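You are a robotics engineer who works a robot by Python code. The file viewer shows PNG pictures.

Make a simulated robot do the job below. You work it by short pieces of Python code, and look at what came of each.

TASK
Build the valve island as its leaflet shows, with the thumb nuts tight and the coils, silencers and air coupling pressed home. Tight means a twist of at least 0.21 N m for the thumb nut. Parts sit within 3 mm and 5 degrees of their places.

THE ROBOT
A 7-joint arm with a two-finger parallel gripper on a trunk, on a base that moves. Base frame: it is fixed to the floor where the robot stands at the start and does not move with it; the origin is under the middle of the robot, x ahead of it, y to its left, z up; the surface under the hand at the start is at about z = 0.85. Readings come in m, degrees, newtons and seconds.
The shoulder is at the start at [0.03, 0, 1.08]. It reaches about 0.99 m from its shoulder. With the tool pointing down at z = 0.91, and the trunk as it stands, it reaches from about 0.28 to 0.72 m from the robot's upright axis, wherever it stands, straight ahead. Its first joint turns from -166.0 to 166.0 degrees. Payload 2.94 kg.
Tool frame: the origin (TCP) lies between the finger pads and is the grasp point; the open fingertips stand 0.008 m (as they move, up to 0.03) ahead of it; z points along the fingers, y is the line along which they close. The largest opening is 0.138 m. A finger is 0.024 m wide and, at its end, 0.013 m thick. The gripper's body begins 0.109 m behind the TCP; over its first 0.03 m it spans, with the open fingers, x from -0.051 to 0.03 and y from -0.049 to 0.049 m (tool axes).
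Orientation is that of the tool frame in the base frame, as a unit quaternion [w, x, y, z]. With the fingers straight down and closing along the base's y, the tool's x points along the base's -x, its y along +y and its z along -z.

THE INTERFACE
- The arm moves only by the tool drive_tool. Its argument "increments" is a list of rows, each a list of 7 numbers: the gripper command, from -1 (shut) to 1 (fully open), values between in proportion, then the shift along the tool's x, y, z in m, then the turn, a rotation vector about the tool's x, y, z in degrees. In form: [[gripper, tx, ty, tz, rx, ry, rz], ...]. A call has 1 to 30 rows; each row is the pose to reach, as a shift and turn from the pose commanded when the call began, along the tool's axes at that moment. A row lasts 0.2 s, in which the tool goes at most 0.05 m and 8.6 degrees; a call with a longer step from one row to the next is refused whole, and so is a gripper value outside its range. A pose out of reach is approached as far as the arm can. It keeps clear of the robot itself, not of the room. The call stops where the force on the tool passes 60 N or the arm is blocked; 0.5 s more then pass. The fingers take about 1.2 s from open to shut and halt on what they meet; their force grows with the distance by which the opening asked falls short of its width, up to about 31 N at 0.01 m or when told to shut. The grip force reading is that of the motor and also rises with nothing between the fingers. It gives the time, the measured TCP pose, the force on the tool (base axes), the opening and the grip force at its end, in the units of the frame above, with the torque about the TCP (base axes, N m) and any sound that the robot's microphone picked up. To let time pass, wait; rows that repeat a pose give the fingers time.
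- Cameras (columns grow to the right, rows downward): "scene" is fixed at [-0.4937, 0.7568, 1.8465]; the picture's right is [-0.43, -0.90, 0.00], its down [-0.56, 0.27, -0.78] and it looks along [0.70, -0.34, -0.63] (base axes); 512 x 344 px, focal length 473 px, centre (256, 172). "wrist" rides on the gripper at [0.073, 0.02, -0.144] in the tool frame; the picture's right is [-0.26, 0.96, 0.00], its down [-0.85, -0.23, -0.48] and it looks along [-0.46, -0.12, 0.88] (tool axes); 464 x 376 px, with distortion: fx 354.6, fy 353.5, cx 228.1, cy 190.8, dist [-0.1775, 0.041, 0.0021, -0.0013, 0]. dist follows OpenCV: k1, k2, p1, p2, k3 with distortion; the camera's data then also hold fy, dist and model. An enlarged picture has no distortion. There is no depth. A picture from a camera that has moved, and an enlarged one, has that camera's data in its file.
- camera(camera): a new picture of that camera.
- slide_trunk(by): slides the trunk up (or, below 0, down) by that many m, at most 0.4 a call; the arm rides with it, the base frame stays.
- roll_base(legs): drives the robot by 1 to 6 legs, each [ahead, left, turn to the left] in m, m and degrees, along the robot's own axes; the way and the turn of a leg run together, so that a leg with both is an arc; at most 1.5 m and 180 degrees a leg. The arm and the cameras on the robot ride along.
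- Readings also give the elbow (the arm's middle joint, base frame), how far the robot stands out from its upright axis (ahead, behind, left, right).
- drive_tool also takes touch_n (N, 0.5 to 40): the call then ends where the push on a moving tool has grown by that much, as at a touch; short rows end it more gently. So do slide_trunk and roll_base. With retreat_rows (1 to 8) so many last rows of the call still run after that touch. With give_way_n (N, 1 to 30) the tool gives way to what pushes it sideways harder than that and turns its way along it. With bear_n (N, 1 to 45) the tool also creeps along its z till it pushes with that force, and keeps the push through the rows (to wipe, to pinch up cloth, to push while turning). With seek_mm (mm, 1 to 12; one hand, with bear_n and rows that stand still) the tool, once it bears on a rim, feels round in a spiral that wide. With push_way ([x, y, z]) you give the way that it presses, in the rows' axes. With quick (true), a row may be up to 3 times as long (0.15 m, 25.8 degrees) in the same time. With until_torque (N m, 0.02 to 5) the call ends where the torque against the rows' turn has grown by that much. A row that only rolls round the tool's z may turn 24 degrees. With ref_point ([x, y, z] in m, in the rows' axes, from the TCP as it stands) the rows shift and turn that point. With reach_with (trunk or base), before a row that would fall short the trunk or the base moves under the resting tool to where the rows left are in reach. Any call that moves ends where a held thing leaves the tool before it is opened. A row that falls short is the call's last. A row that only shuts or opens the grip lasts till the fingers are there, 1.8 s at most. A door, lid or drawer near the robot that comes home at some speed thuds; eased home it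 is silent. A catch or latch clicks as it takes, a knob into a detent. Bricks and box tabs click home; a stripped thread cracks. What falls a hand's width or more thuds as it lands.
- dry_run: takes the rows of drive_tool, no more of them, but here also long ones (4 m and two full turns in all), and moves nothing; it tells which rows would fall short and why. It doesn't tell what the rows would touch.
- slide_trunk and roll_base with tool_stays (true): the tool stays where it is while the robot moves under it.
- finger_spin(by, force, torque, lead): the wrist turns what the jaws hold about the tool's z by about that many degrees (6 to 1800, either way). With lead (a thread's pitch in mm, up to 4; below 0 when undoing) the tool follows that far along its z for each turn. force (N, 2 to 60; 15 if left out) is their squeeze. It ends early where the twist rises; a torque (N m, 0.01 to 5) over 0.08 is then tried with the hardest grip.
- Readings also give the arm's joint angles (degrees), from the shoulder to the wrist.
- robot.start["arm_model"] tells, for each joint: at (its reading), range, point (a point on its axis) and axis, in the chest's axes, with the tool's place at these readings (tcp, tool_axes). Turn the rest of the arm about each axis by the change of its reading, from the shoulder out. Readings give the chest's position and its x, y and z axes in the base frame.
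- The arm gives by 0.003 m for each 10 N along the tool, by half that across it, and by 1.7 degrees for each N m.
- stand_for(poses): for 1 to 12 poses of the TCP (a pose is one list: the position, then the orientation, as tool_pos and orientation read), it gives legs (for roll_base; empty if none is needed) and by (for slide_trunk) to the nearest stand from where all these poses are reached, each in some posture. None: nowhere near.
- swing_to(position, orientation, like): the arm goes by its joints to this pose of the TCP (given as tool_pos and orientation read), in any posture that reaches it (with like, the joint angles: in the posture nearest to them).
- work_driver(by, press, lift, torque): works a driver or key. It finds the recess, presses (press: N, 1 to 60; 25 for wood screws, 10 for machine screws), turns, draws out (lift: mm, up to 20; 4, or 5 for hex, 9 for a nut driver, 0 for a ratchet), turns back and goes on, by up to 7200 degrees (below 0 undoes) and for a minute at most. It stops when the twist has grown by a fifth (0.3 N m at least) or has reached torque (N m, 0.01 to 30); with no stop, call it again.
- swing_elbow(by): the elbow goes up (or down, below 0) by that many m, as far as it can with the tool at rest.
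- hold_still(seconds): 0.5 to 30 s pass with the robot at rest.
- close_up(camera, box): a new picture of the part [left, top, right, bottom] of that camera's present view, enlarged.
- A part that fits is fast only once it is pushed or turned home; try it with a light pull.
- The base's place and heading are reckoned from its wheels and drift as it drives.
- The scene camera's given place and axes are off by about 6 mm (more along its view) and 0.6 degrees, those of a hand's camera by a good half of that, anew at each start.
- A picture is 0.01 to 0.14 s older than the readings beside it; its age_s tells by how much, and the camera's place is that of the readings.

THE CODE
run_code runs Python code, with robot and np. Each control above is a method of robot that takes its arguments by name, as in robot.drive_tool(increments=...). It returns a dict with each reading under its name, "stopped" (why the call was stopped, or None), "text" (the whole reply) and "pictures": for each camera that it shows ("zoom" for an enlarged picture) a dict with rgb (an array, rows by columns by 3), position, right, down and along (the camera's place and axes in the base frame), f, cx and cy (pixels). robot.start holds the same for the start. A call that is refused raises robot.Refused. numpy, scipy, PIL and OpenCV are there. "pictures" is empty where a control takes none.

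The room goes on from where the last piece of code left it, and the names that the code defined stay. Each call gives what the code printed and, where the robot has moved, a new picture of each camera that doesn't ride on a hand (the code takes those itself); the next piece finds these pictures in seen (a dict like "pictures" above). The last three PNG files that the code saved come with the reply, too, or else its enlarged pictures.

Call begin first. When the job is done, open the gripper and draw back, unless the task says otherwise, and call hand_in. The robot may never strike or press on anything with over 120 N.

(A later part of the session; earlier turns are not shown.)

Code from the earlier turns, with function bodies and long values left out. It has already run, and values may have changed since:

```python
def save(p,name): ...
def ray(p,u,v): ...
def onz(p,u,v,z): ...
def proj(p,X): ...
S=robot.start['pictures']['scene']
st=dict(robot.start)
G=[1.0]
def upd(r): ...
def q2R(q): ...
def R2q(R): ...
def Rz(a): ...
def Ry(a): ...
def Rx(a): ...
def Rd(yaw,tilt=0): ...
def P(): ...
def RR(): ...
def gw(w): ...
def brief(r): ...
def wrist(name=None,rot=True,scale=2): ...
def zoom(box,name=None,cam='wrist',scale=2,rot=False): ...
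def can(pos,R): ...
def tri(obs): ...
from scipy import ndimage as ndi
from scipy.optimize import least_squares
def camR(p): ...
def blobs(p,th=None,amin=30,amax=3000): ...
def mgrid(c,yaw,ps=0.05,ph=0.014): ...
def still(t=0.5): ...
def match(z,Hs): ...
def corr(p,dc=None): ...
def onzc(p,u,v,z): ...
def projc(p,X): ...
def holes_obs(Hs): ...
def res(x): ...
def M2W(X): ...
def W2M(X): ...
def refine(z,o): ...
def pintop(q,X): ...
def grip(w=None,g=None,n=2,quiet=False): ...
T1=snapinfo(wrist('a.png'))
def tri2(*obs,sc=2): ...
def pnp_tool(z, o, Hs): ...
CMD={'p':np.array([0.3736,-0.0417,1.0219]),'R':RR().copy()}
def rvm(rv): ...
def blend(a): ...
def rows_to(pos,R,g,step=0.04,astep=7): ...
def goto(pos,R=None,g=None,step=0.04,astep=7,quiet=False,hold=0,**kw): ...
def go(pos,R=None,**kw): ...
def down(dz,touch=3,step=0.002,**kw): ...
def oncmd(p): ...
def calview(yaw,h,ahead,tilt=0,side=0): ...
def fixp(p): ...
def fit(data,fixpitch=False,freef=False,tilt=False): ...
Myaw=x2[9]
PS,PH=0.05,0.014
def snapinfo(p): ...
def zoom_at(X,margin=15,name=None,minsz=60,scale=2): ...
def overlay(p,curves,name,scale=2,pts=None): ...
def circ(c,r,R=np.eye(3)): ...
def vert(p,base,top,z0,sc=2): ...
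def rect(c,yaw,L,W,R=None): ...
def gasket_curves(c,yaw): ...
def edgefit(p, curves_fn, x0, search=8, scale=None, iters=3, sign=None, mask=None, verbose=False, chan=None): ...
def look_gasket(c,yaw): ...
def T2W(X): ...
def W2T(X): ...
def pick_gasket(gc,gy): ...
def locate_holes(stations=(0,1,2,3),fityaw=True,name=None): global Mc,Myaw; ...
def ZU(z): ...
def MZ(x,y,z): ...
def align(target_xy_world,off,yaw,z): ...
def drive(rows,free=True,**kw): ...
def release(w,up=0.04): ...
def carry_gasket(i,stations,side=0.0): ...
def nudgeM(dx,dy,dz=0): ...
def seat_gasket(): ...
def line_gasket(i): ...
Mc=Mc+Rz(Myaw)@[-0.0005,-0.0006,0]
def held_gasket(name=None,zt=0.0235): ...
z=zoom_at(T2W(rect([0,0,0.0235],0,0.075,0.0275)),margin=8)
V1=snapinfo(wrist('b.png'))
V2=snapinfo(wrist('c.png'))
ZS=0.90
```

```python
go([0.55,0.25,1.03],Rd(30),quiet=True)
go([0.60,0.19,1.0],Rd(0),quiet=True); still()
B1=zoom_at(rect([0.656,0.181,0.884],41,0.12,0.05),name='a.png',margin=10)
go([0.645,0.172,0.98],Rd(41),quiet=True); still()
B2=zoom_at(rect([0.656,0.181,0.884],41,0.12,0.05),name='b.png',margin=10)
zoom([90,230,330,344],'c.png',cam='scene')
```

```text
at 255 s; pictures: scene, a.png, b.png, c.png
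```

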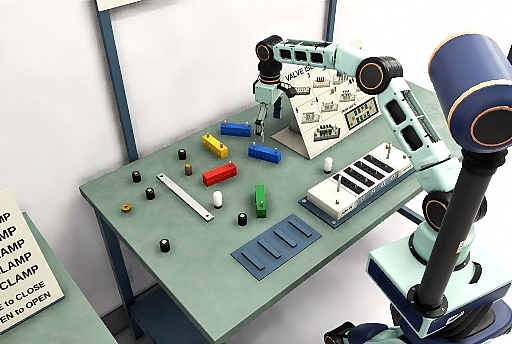

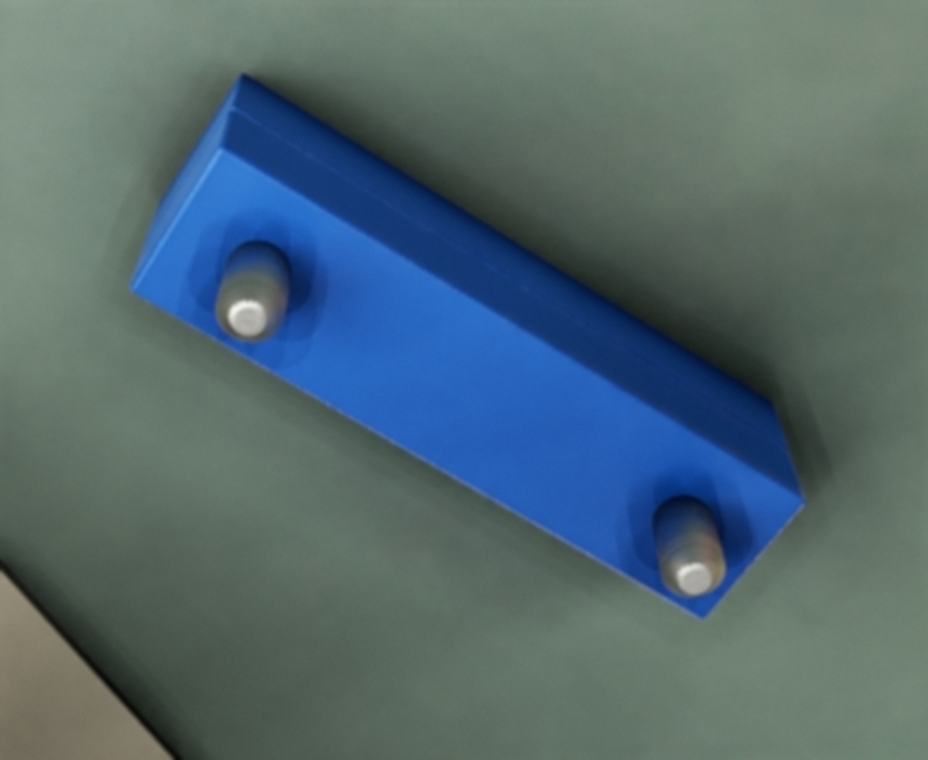

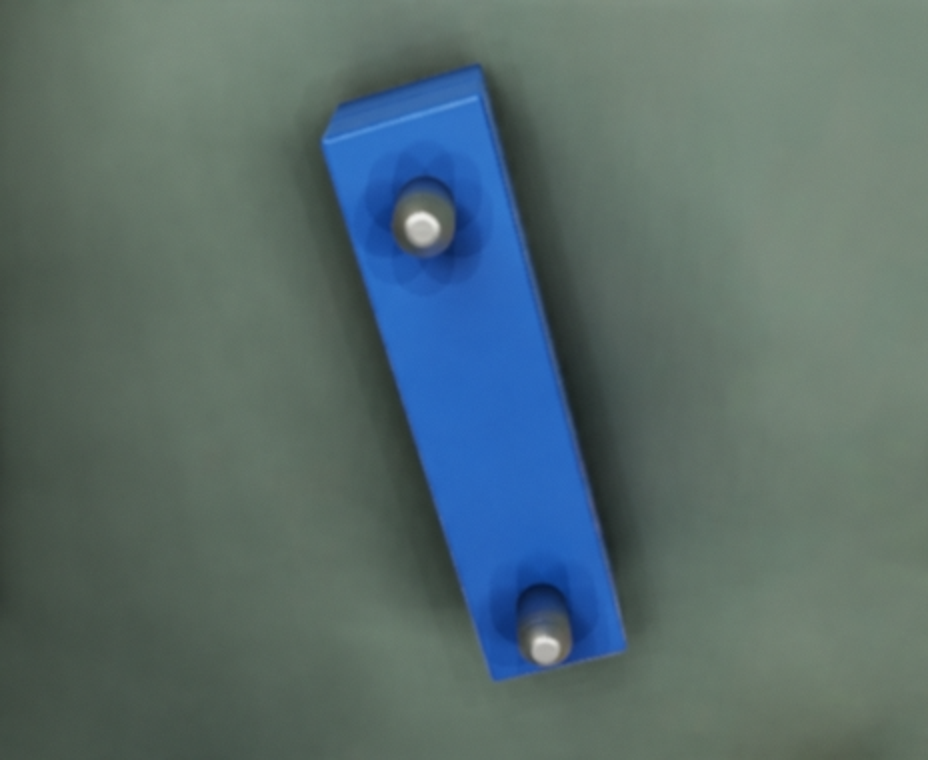

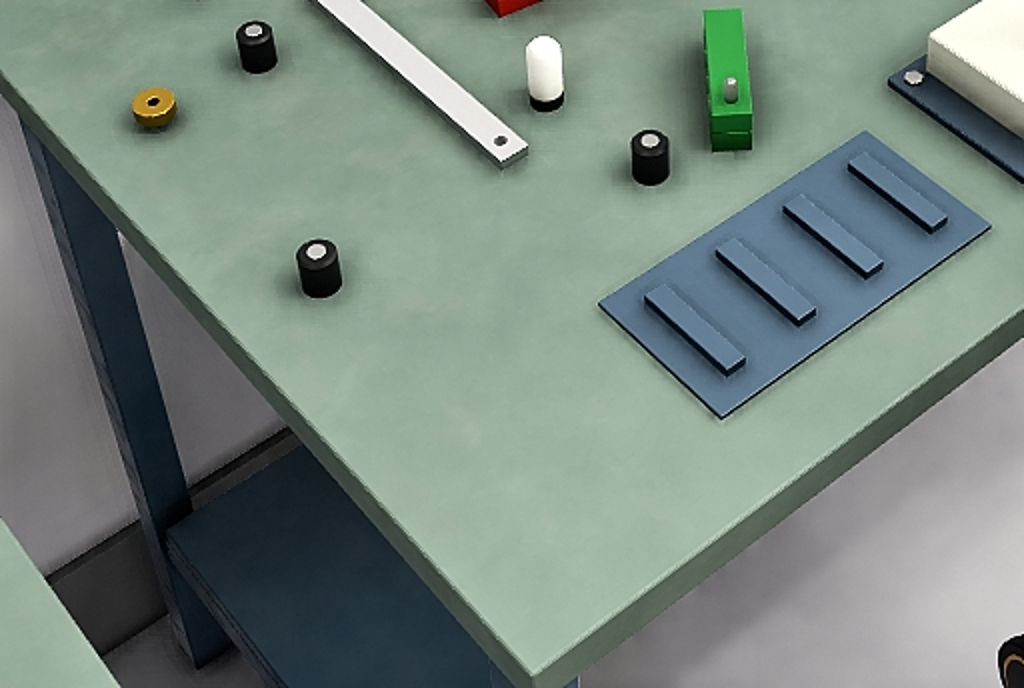

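```python
pts=[tri2((B1,*a),(B2,*b)) for a,b in [((222,149),(479,97)),((132,289),(323,141)),((703,618),(494,682)),((804,502),(626,650)),((246,318),(422,229)),((693,579),(545,651)),((243,73),(480,64))]]
for X,e in pts: print(X,round(e,5))
q=np.array([X for X,e in pts]); print('W',np.linalg.norm(q[0]-q[1]),np.linalg.norm(q[2]-q[3]),'L',np.linalg.norm(q[0]-q[3]),np.linalg.norm(q[1]-q[2]),'stems',np.linalg.norm(q[4]-q[5]))
print(vert(B1,(243,73),(222,149),0.85))
print(q[:4].mean(0),q[4:6].mean(0),np.degrees(np.arctan2(*(q[5]-q[4])[[1,0]])))
```

```text
[0.6054 0.1553 0.8809] 0.00011
[0.6233 0.1347 0.8804] 0.00012
[0.706  0.2076 0.8804] 0.00014
[0.6873 0.228  0.8816] 2e-05
[0.625  0.1545 0.8995] 3e-05
[0.6856 0.2078 0.8996] 0.00018
[0.6045 0.1553 0.8453] 0.00019
W 0.027318582598453062 0.027666727318987894 L 0.1095576081762141 0.11028931790124129 stems 0.08070419544094154
(array([0.6034, 0.1563, 0.85  ]), array([0.6037, 0.1566, 0.887 ]))
[0.6555 0.1814 0.8808] [0.6553 0.1812 0.8996] 41.346761013009676
at 255 s; pictures: none, as the robot has not moved
```

```python
VL,VW,VH,SH=0.109,0.0272,0.036,0.0185
def valve_curves(c,yaw,stems=(-1,1)):
    return [rect(c,yaw,VL,VW)]+[circ(np.array(c)+Rz(yaw)@[s_*0.04,0,SH],0.0024) for s_ in stems]
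def brightspot(p,X,rad=0.004,win=0.005):
    q=corr(p); uv=proj(q,X)[0]; sc=p['f']/((np.array(X)-q['position'])@q['along'])
    g=ndi.gaussian_filter(p['rgb'].astype(float).min(2),0.8); H,W=g.shape; k=int(win*sc)+2
    if not(k<uv[0]<W-k-1 and k<uv[1]<H-k-1): return None
    n=int(2*rad*sc)|1
    d=g-ndi.grey_opening(g,size=(n,n))
    u0,v0=int(uv[0]),int(uv[1]); sub=d[v0-k:v0+k+1,u0-k:u0+k+1]
    if sub.max()<35: return None
    lab,_=ndi.label(sub>0.5*sub.max()); m=ndi.binary_fill_holes(lab==lab.ravel()[sub.argmax()]); yy,xx=np.nonzero(m)
    return np.array([u0-k+xx.mean()+.5,v0-k+yy.mean()+.5])
def fit_valve(z,c,yaw,stems=(-1,1),name=None,freez=True,search=10):
    c=np.array(c,float)
    ss=[brightspot(z,c+Rz(yaw)@[s_*0.04,0,SH],win=0.007) for s_ in stems]
    if all(s_ is not None for s_ in ss):
        W=np.array([onzc(z,*s_,c[2]+SH) for s_ in ss])
        if len(stems)==2: yaw=yaw+((np.degrees(np.arctan2(*(W[1]-W[0])[[1,0]]))-yaw+180)%360-180); c[:2]=W.mean(0)[:2]
        else: c[:2]=(W[0]-Rz(yaw)@[stems[0]*0.04,0,0])[:2]
        print('by stems',c,yaw,np.linalg.norm(W[0]-W[-1])); search=5
    z0=c[2]
    x=edgefit(z,lambda x:valve_curves([x[0],x[1],x[3] if freez else z0],x[2],stems),[c[0],c[1],yaw,c[2]],search=search,scale=[.001,.001,1,.001],verbose=True)
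    c=np.array([x[0],x[1],x[3] if freez else z0])
    if name: overlay(z,valve_curves(c,x[2],stems),name)
    return c,x[2]
go([0.6545,0.181,0.95],Rd(41.3),g=gw(0.06),quiet=True); still()
z=zoom_at(rect([0.6545,0.181,0.886],41.3,0.12,0.04),margin=8)
vc,vy=fit_valve(z,[0.6545,0.181,0.886],41.3,name='a.png'); print(P()-CMD['p'])
```

```text
fit [ 0.6504  0.1828 41.5891  0.8842] n 49 / 216 inl 46 med 0.17
[-0.0007 -0.     -0.0002]
at 256 s; pictures: scene, a.png
```

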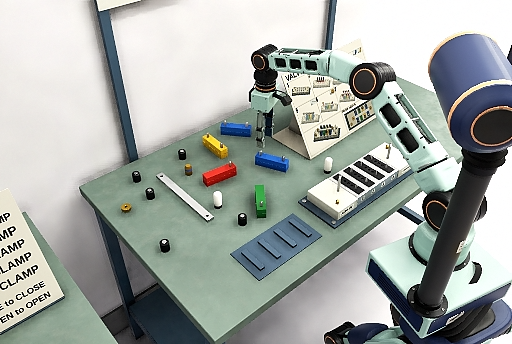

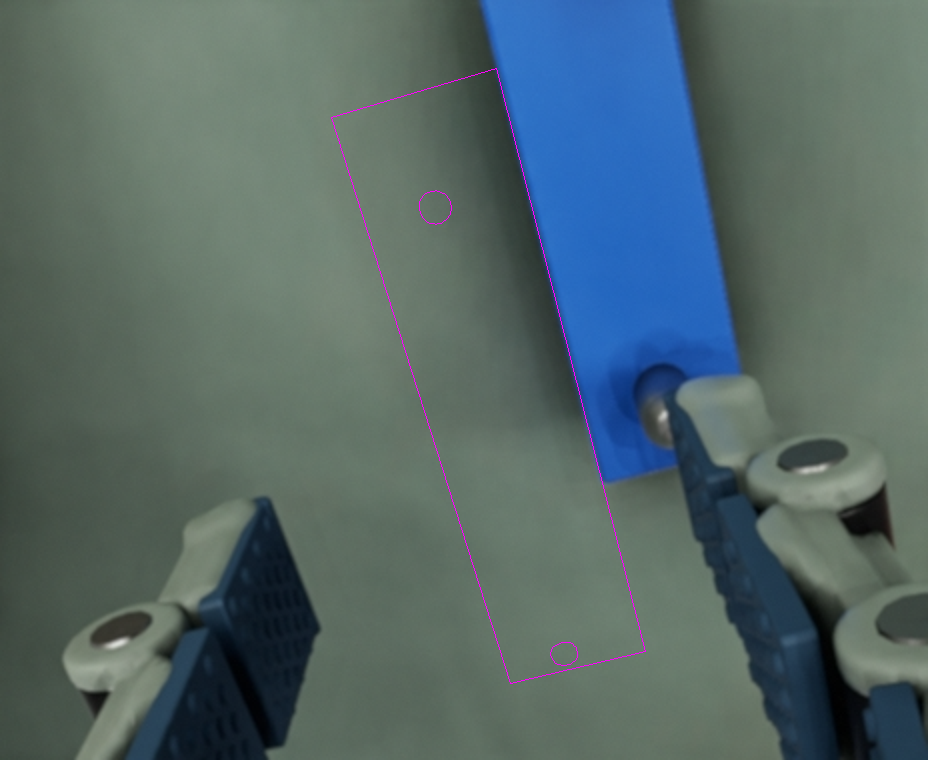

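```python
print(st['text'] if 'text' in st else '')
w=snapinfo(wrist('a.png'))
zoom([100,95,300,260],'c.png',cam='scene')
print(onzc(z,604/2,483/2,0.886),onzc(z,482/2,0,0.886))
```

```text
time_s: 256.3
tool_pos: [0.6537, 0.181, 0.9498]
orientation: [-0.001, -0.353, 0.935, 0.0]
wrist_force: [-0.3, 1.1, -0.8]
mean force: [0.04, -0.02, -0.15]
wrist_torque: [0.03, 0.0, -0.01]
gripper_width: 0.06
grasp_force: 0.1
joint angles: [-5.8, 53.1, 23.5, 53.5, -19.2, 76.5, -16.3]
elbow: [0.334, 0.0454, 1.2741]
trunk travel left (down, up): [-0.3, 0.153]
robot x, y, heading: [0.0012, -0.0007, -0.0]
stands out: [0.708, 0.283, 0.283, 0.283]
chest position: [-0.0003, -0.0004, 1.0808]
chest axes: [[1.0, 0.0, 0.0], [0.0, 1.0, 0.0], [0.0, 0.0, 1.0]]
[0.6539 0.2045 0.886 ] [0.5929 0.1505 0.886 ]
at 256 s; pictures: a.png, c.png
```

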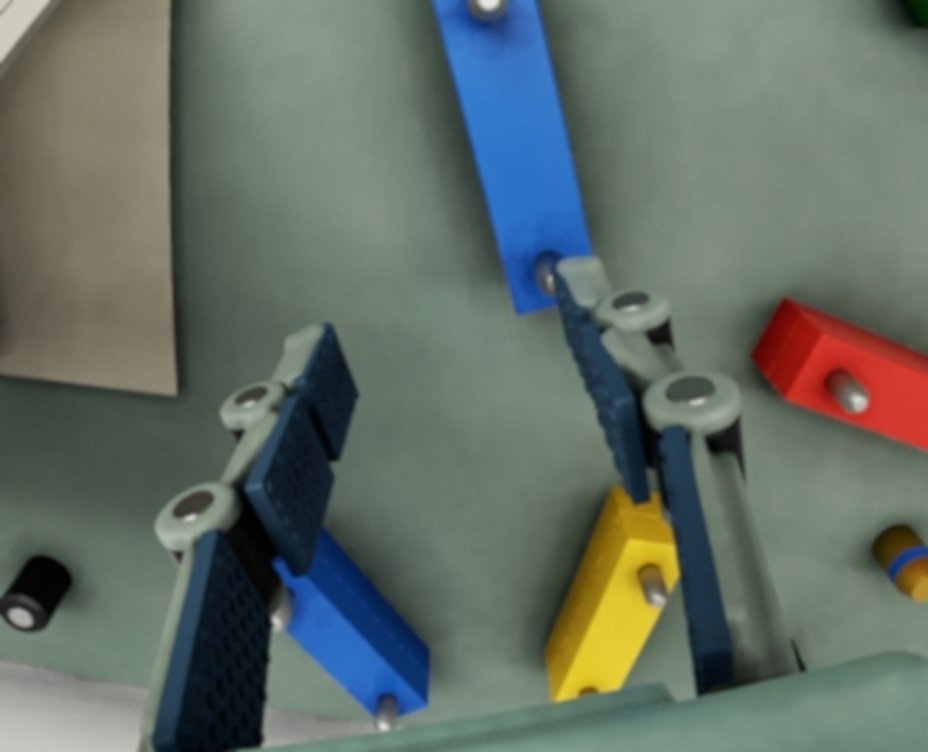

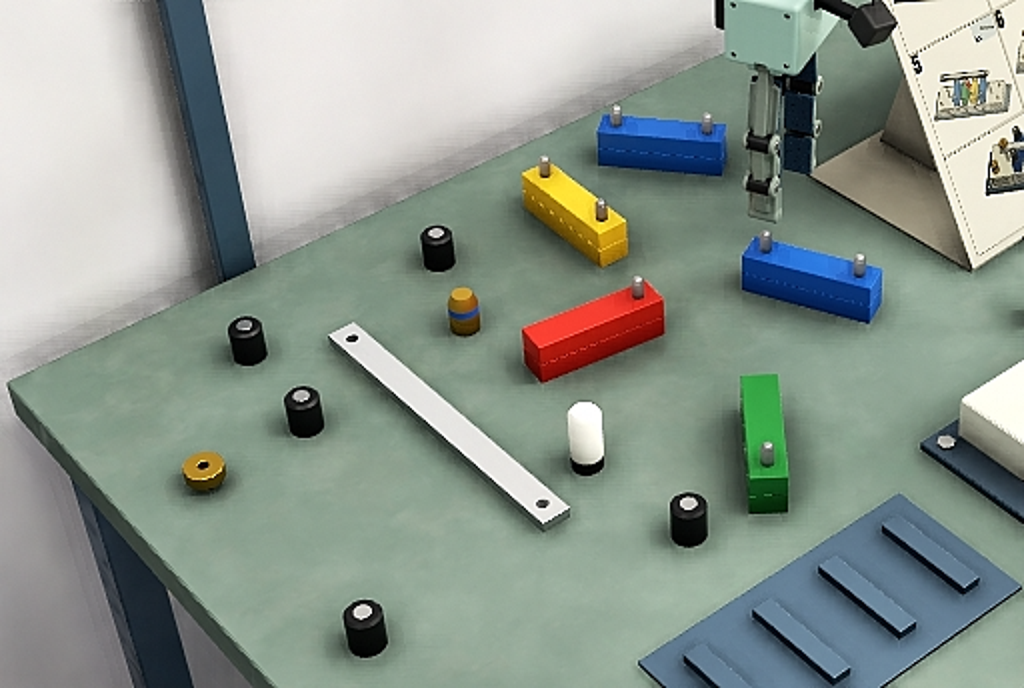

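```python
go([0.604,0.1787,0.95],Rd(41.3),quiet=True); still()
z=zoom_at(rect([0.604,0.1787,0.886],41.3,0.12,0.04),margin=8)
vc,vy=fit_valve(z,[0.604,0.1787,0.886],41.3,name='a.png'); print(P()-CMD['p'])
```

```text
by stems [0.6029 0.1787 0.886 ] 41.460679521529 0.07890509911758728
fit [ 0.604   0.1789 41.4576  0.8849] n 168 / 216 inl 128 med 0.49
[ 0.0002 -0.0002 -0.0008]
at 258 s; pictures: scene, a.png
```

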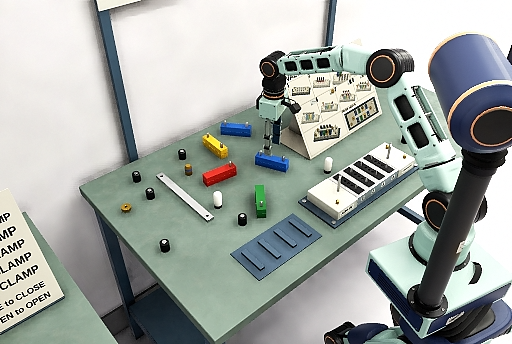

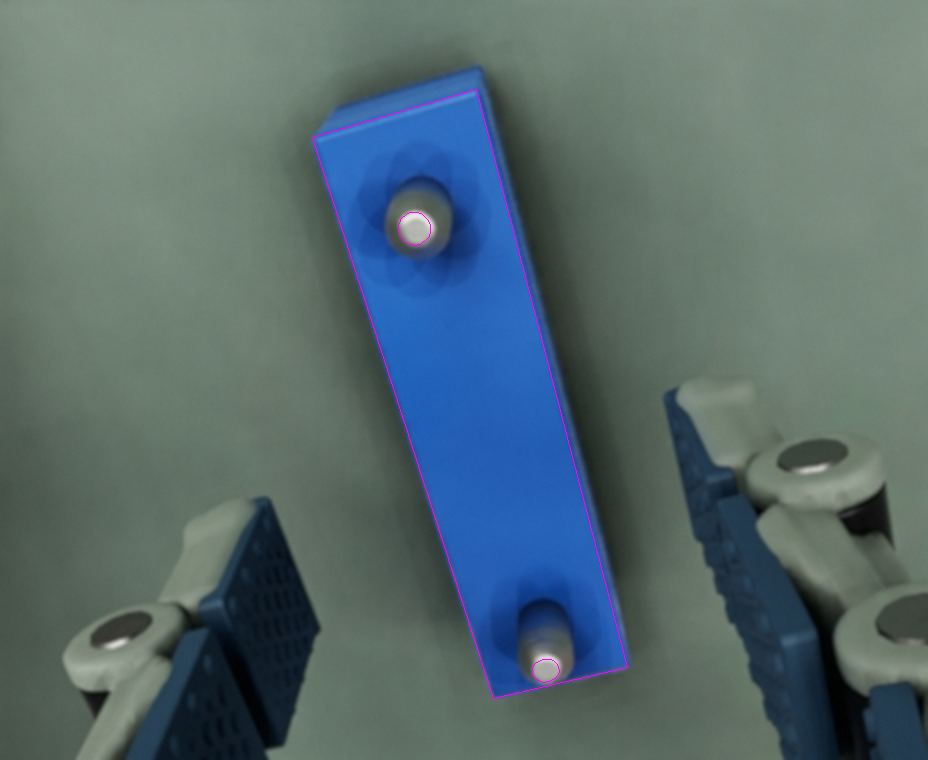

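```python
SH=0.017
def yaw_now(): return np.degrees(np.arctan2(-CMD['R'][0,1],CMD['R'][1,1]))
def pick_valve(vc,vy,stems=(-1,1)):
    go([vc[0],vc[1],0.925],Rd(vy),g=gw(0.045),quiet=True,step=0.01,hold=1); still()
    z=zoom_at(rect(vc,vy,0.12,0.04),margin=8); c,y=fit_valve(z,vc,vy,stems,freez=False)
    if np.linalg.norm(c[:2]-vc[:2])>0.004: overlay(z,valve_curves(c,y,stems),'a.png'); raise RuntimeError('moved')
    r=goto([c[0],c[1],0.8975],Rd(y),step=0.004,touch_n=4)
    if r['stopped']: raise RuntimeError('touch')
    grip(0.032,quiet=True); grip(0.016,n=3)
    go(ZU(0.94),step=0.01); still()
def held_valve(stems=(-1,1),name=None,zt=0.0122):
    c=T2W([0,0,zt]); y=yaw_now()
    z=zoom_at(rect(c,y,0.12,0.04),margin=8); c2,y2=fit_valve(z,c,y,stems,name=name)
    off=W2T(c2); print('in hand',off*1000,y2-y); return off,y2-y
vc[2]=0.8853
pick_valve(vc,vy); off,dy=held_valve(name='a.png')
```

```text
by stems [0.6041 0.1804 0.8853] 41.65167144268804 0.07979095659757159
fit [ 0.6044  0.1803 41.7332  0.8853] n 175 / 216 inl 139 med 0.48
t 260.8 pos [0.6041 0.1791 0.8989] yaw 41.9 z-ax [ 0.  0. -1.] F [0.3, 0.3, -0.9] T [-0.02, -0.01, 0.02] w 0.0449 gf 0.0  
t 262.8 pos [0.6041 0.1792 0.899 ] yaw 41.8 z-ax [ 0.  0. -1.] F [0.9, 0.1, 0.0] T [-0.05, 0.02, 0.03] w 0.0281 gf 31.0  
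t 264.2 pos [0.6043 0.1802 0.9405] yaw 41.9 z-ax [-0.0026  0.0012 -1.    ] F [1.0, -0.6, -2.8] T [0.01, 0.01, 0.04] w 0.0281 gf 30.8  
by stems [0.6038 0.1797 0.9279] 41.86218960071435 0.07959513180982718
fit [ 0.6044  0.1799 42.0334  0.9268] n 194 / 216 inl 145 med 0.25
in hand [ 0.2637 -0.3424 13.2333] 0.30025629355112216
at 265 s; pictures: scene, a.png
```

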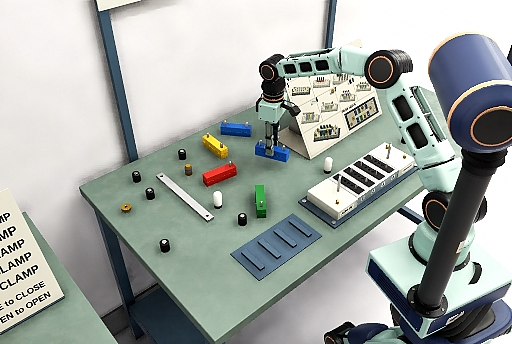

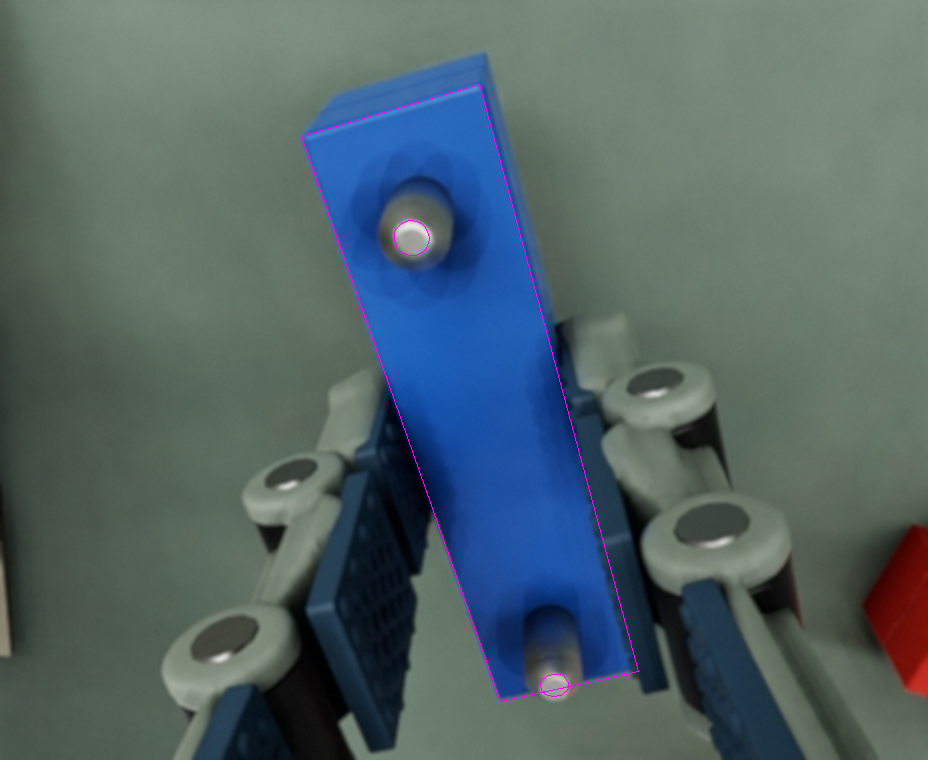

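```python
PINH=0.0197
def locate_pts(ptsM,name=None,rad=0.003,fityaw=3.0,freez=False,margin=25):
    global Mc,Myaw
    ptsM=np.array(ptsM,float); z=zoom_at(M2W(ptsM),margin=margin,minsz=150); q=corr(z)
    ob=[(m,brightspot(z,M2W(m),rad=rad,win=0.004)) for m in ptsM]; ob=[(m,u) for m,u in ob if u is not None]
    Xm=np.array([m for m,u in ob]); U=np.array([u for m,u in ob])
    def f(x): return np.r_[(proj(q,np.array([x[0],x[1],x[3]])+Xm@Rz(x[2]).T)-U).ravel(),(x[2]-Myaw)*fityaw,(x[3]-Mc[2])*(1000 if freez else 1e5)]
    s=least_squares(f,[Mc[0],Mc[1],Myaw,Mc[2]],loss='cauchy',f_scale=1.5,x_scale=[.001,.001,1,.001])
    print('pts',len(ob),'shift mm',(s.x[:2]-Mc[:2])*1000,'yaw %.2f z %.4f'%(s.x[2],s.x[3]),'res',s.fun[:-2].round(1))
    Mc=np.array([s.x[0],s.x[1],s.x[3]]); Myaw=s.x[2]
    if name: overlay(z,[],name,pts=M2W(ptsM))
    return z
def pins(sts): return [[j*.03,(1.5-i)*PS,PINH] for i in sts for j in(-1,1)]
go(ZU(1.04),quiet=True); go([0.5,0.18,1.04],quiet=True); go(MZ(0,0.075,1.04),Rd(Myaw),quiet=True); go(MZ(0,0.075,0.968),step=0.02,quiet=True); still()
locate_pts(pins((1,2,3)),name='b.png'); off,dy=held_valve(name='a.png')
```

```text
pts 5 shift mm [ 0.064  -0.0241] yaw 15.56 z 0.8937 res [-0.4  0.4  1.2 -0.8 -0.   0.3 -1.2  0.5  4.2 -2.5]
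by stems [0.3727 0.033  0.9557] 16.283471501236672 0.07987210650791349
fit [ 0.3741  0.0339 15.8907  0.9545] n 190 / 216 inl 121 med 0.52
in hand [ 0.199  -0.341  13.3547] 0.1454388570606362
at 270 s; pictures: scene, b.png, a.png
```

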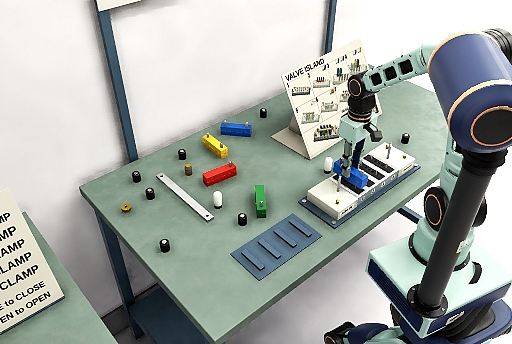

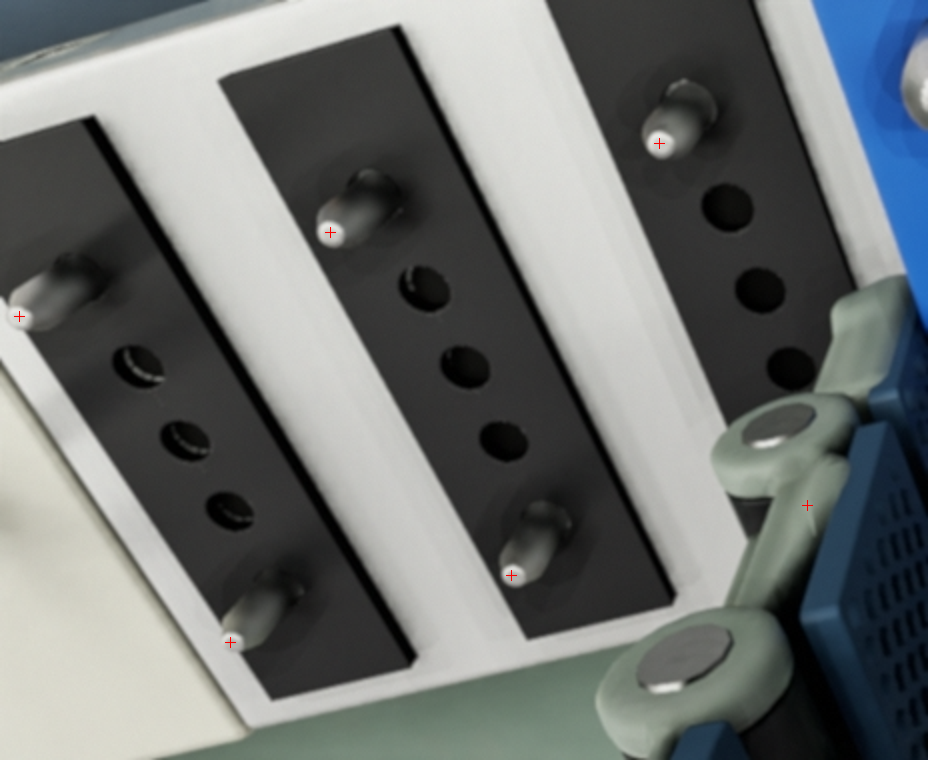

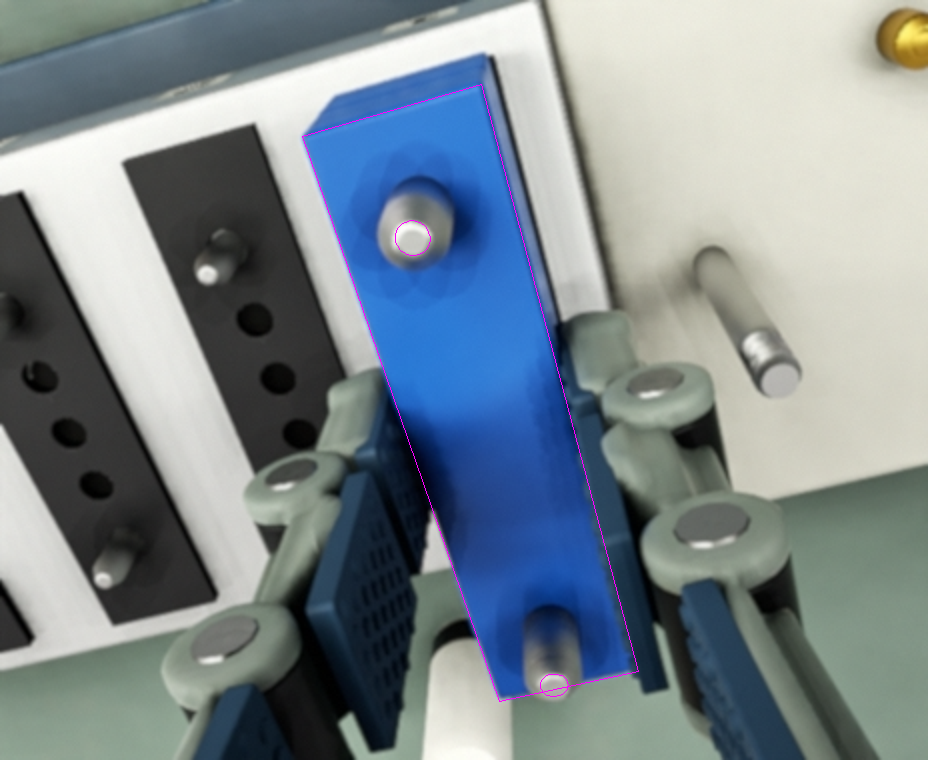

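```python
align(M2W([0,0.075,0]),off,Myaw-dy,0.965)
r=down(0.026,touch=5,step=0.001)
z=zoom_at(rect(T2W([0,0,0.013]),Myaw,0.13,0.06),margin=8,name='a.png')
uv=proj(S,P())[0]; zoom([uv[0]-30,uv[1]-15,uv[0]+30,uv[1]+25],'b.png',cam='scene')
```

```text
t 275.4 pos [0.3739 0.0352 0.9467] yaw 15.6 z-ax [ 0.  0. -1.] F [0.1, 0.7, -2.1] T [0.07, -0.03, -0.01] w 0.0281 gf 30.8 STOP: stopped in row 21: the force on the tool changed by as much as was asked; the commanded pose now lies on the row's line, as far along as the tool got
at 275 s; pictures: scene, a.png, b.png
```

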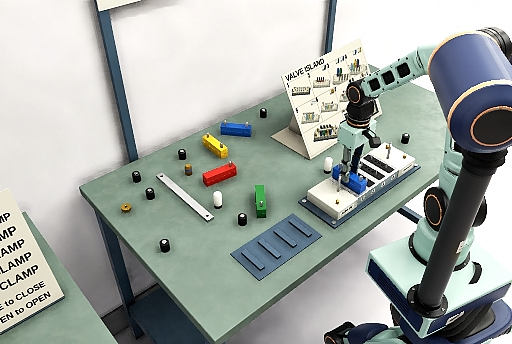

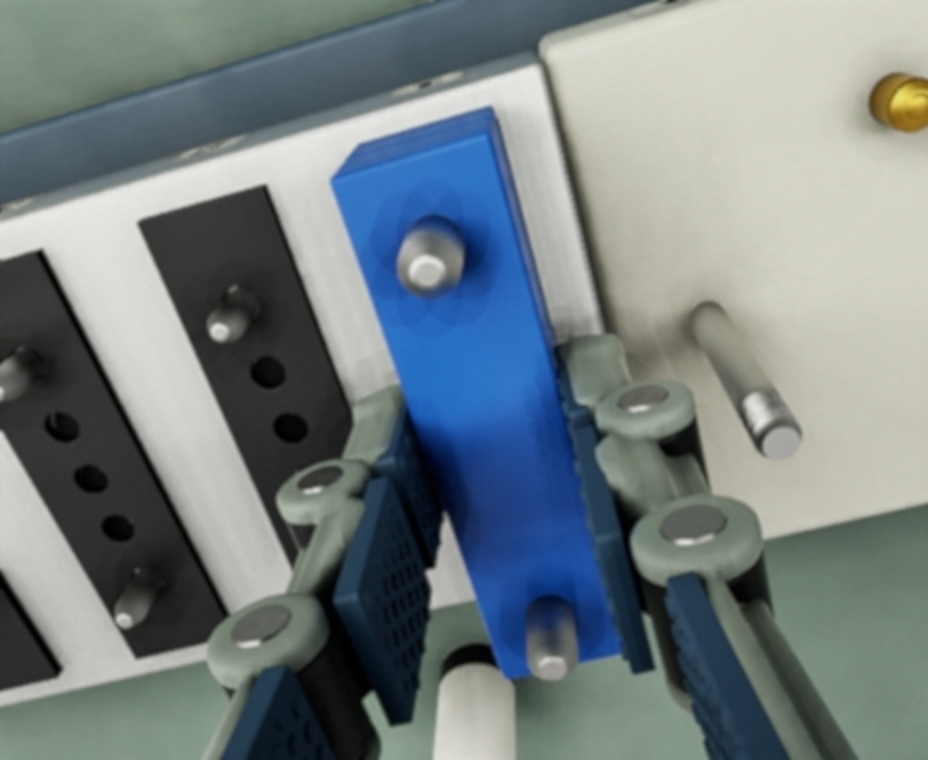

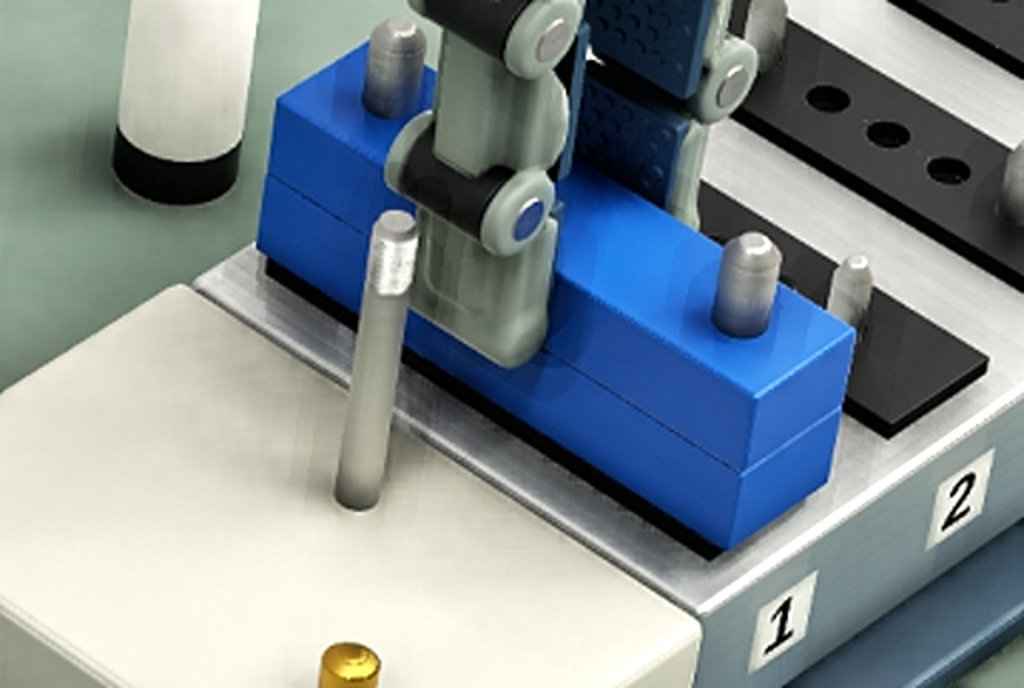

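```python
def push(dz,n=3,hold=3):
    d=CMD['R'].T@np.array([0,0,-dz])
    rows=[[G[0]]+list(map(float,d*min(i,n)/n))+[0,0,0] for i in range(1,n+hold+1)]
    r=drive(rows,free=False); print('cmd z %.4f'%CMD['p'][2],'meas',P(),'meanF',r.get('mean force'),'T',r['wrist_torque'],'w',r['gripper_width'],r['stopped'] or '')
    for l in r['text'].split('\n'):
        if any(k in l.lower() for k in('sound','heard','click','thud','crack')): print('   >>',l)
    return r
push(0.002); push(0.002); push(-0.002)
release(0.036); go(ZU(1.02),quiet=True); still()
uv=proj(S,M2W([0,0.075,0.02]))[0]; zoom([uv[0]-30,uv[1]-20,uv[0]+30,uv[1]+20],'b.png',cam='scene')
```

```text
cmd z 0.9447 meas [0.3739 0.0352 0.9466] meanF [-0.73, -0.02, 2.44] T [0.02, 0.03, -0.02] w 0.0281 
cmd z 0.9427 meas [0.3739 0.0353 0.9465] meanF [-1.14, -0.16, 7.79] T [-0.02, 0.09, 0.01] w 0.0281 
cmd z 0.9447 meas [0.374  0.0352 0.9466] meanF [-0.37, -0.19, 2.54] T [0.0, 0.02, 0.03] w 0.0281
at 283 s; pictures: scene, b.png
```

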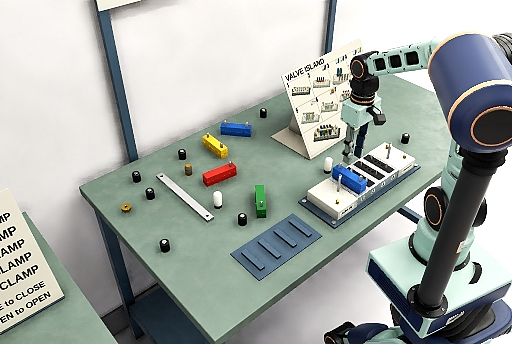

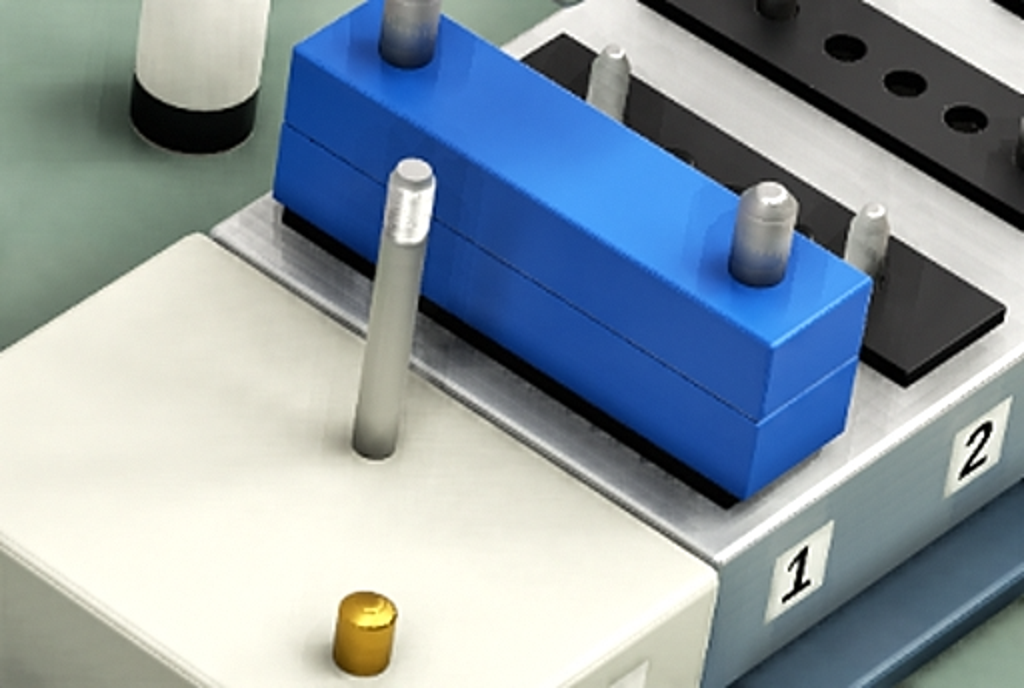

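```python
go([0.42,0.25,1.03],Rd(70),quiet=True,g=gw(0.06))
go([0.448,0.2973,1.0],Rd(158.3),quiet=True); print(st['joint angles'])
go([0.448,0.2973,0.95],quiet=True); still()
z=zoom_at(rect([0.448,0.2973,0.886],158.3,0.12,0.04),margin=8)
vc,vy=fit_valve(z,[0.448,0.2973,0.8853],158.3,stems=(1,),name='a.png'); print(P()-CMD['p'])
```

```text
[0.6, 33.9, 51.7, 90.5, -27.8, 69.6, -101.7]
by stems [0.4483 0.2982 0.8853] 158.3 0.0
fit [  0.4477   0.2986 158.5931   0.8841] n 151 / 177 inl 121 med 0.51
[ 0.0003 -0.0008  0.0011]
at 290 s; pictures: scene, a.png
```

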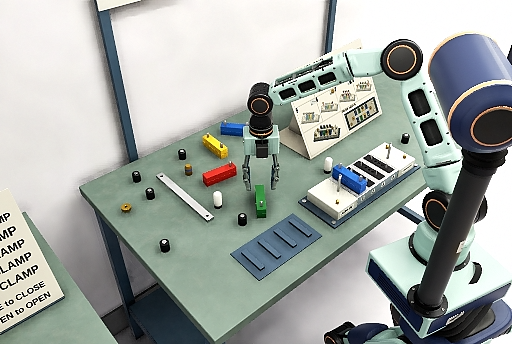

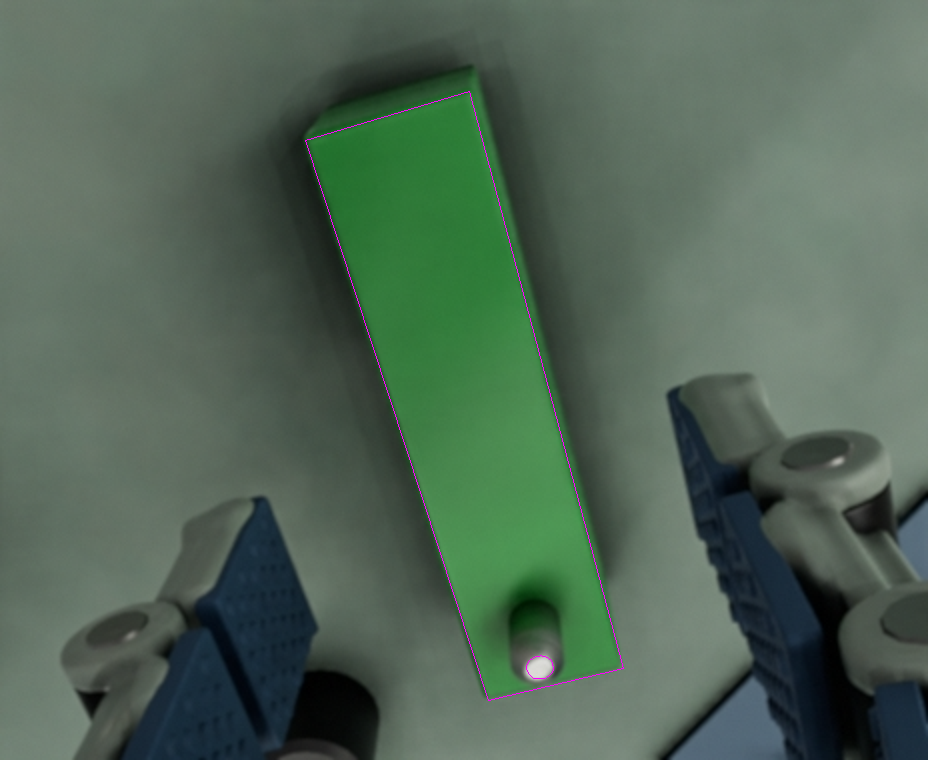

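```python
vc[2]=0.8853
pick_valve(vc,vy,(1,))
go(ZU(1.04),quiet=True); go([0.42,0.22,1.04],Rd(85),quiet=True); go(MZ(0,0.025,1.04),Rd(Myaw),quiet=True)
print(st['joint angles'],st['elbow'])
go(MZ(0,0.025,0.968),step=0.02,quiet=True); still()
locate_pts(pins((2,3)),name='b.png'); off,dy=held_valve((1,),name='a.png')
```

```text
by stems [0.4487 0.2987 0.8853] 158.59309474425618 0.0
fit [  0.4483   0.2985 158.4048   0.8853] n 153 / 177 inl 87 med 0.8
t 292.9 pos [0.4482 0.2986 0.8976] yaw 158.5 z-ax [-0.0043 -0.0012 -1.    ] F [-0.2, 1.0, 0.1] T [0.03, -0.01, 0.0] w 0.0454 gf 0.0  
t 294.8 pos [0.4482 0.2987 0.8976] yaw 158.5 z-ax [-0.0043 -0.0012 -1.    ] F [1.2, 0.4, 0.3] T [0.0, 0.02, -0.02] w 0.0281 gf 30.7  
t 296.2 pos [0.4493 0.2994 0.94  ] yaw 158.5 z-ax [-0.0043 -0.0012 -1.    ] F [0.2, -0.1, -1.9] T [-0.01, 0.0, 0.0] w 0.0281 gf 31.1  
[22.8, -0.6, 20.6, 117.5, -0.1, 63.0, -17.6] [0.0633, 0.0016, 1.4409]
pts 4 shift mm [-0.5132  0.3693] yaw 15.48 z 0.8937 res [-0.4  0.2  0.3 -0.9  0.7 -0.1 -0.6  0.7]
by stems [ 0.3875 -0.0143  0.9559] 15.558841229748241 0.0
fit [ 0.3884 -0.014  15.8508  0.9555] n 156 / 177 inl 130 med 0.25
in hand [-0.468  -0.3548 12.6236] 0.29200322243593746
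at 305 s; pictures: scene, b.png, a.png
```

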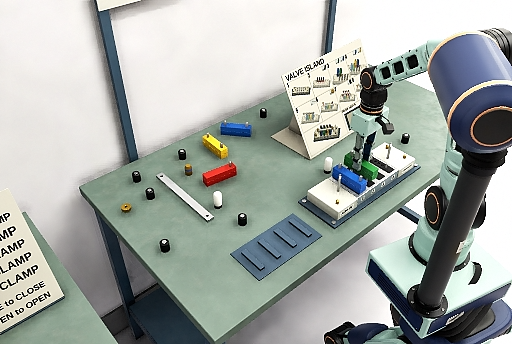

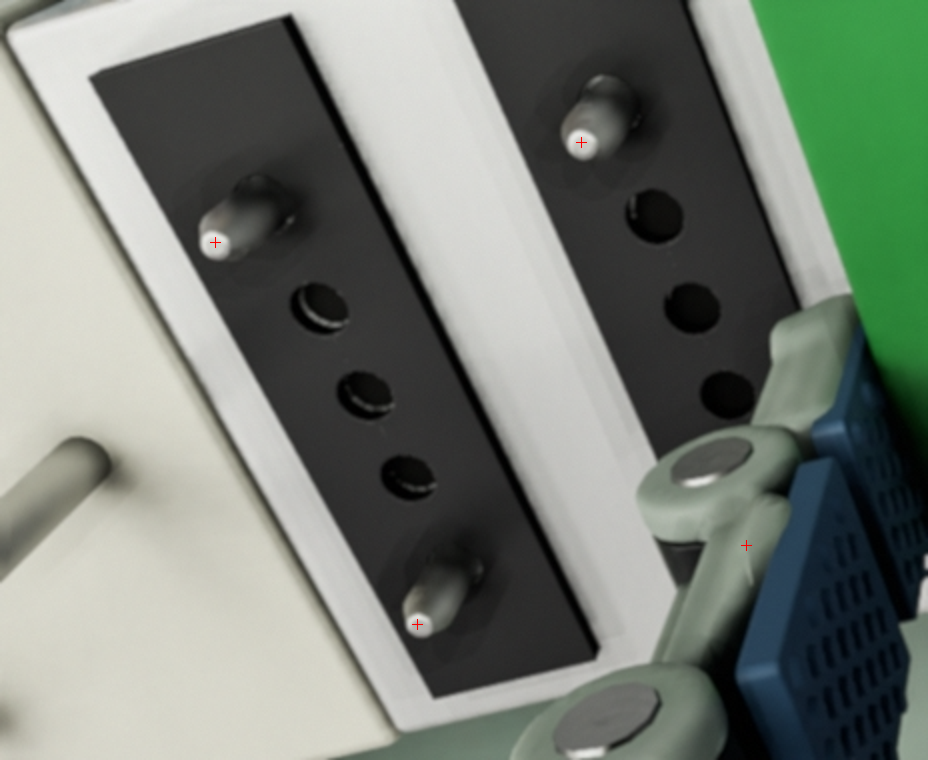

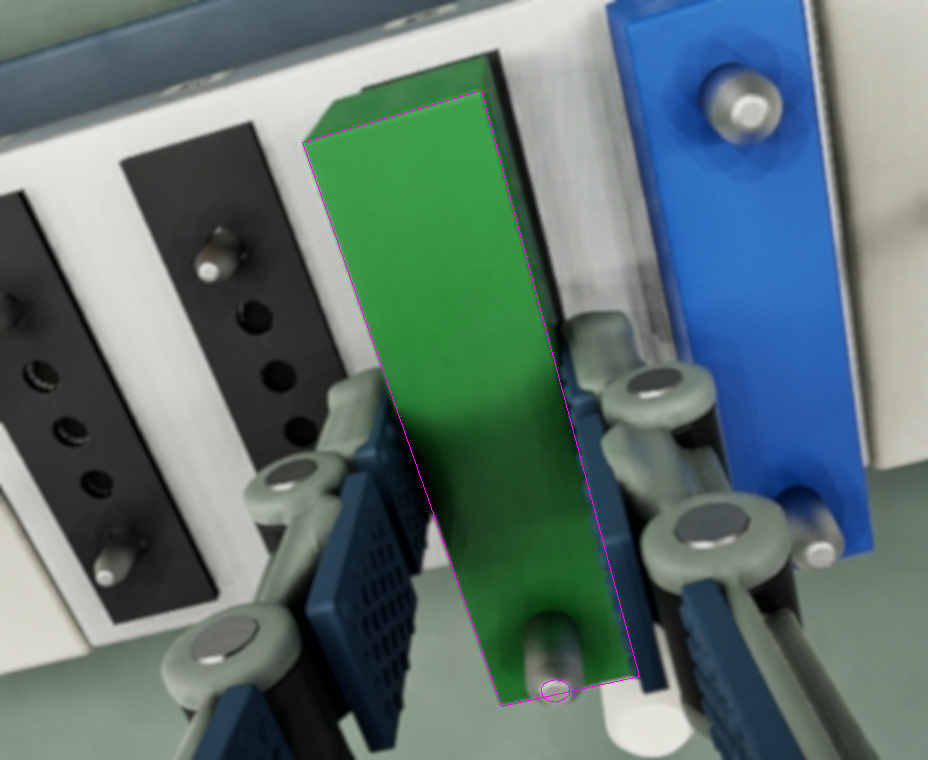

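```python
def seat_valve(i,off,dy):
    y=(1.5-i)*PS
    align(M2W([0,y,0]),off,Myaw-dy,0.965)
    r=down(0.026,touch=5,step=0.001)
    if P()[2]>0.949: 
        zoom_at(rect(T2W([0,0,0.013]),Myaw,0.13,0.06),margin=8,name='a.png'); raise RuntimeError('high')
    push(0.003); push(-0.002)
    release(0.035); go(ZU(1.02),quiet=True); still()
    uv=proj(S,M2W([0,y,0.03]))[0]; zoom([uv[0]-33,uv[1]-22,uv[0]+33,uv[1]+22],'b.png',cam='scene')
    zoom_at(M2W(rect([0,0,0.03],0,0.12,0.2)),name='a.png',margin=5)
seat_valve(1,off,dy)
```

```text
t 310.1 pos [ 0.3874 -0.0132  0.9456] yaw 15.2 z-ax [ 0.002   0.0003 -1.    ] F [0.9, 0.7, -2.0] T [0.0, -0.02, 0.02] w 0.0281 gf 30.7 STOP: stopped in row 23: the force on the tool changed by as much as was asked; the commanded pose now lies on the row's line, as far along as the tool got
cmd z 0.9426 meas [ 0.3875 -0.0134  0.9456] meanF [-0.61, 0.74, 4.89] T [0.03, 0.03, -0.03] w 0.0281 
cmd z 0.9446 meas [ 0.3875 -0.0134  0.9456] meanF [-0.08, 0.26, -0.02] T [0.03, 0.0, -0.01] w 0.0281
at 316 s; pictures: scene, b.png, a.png
```

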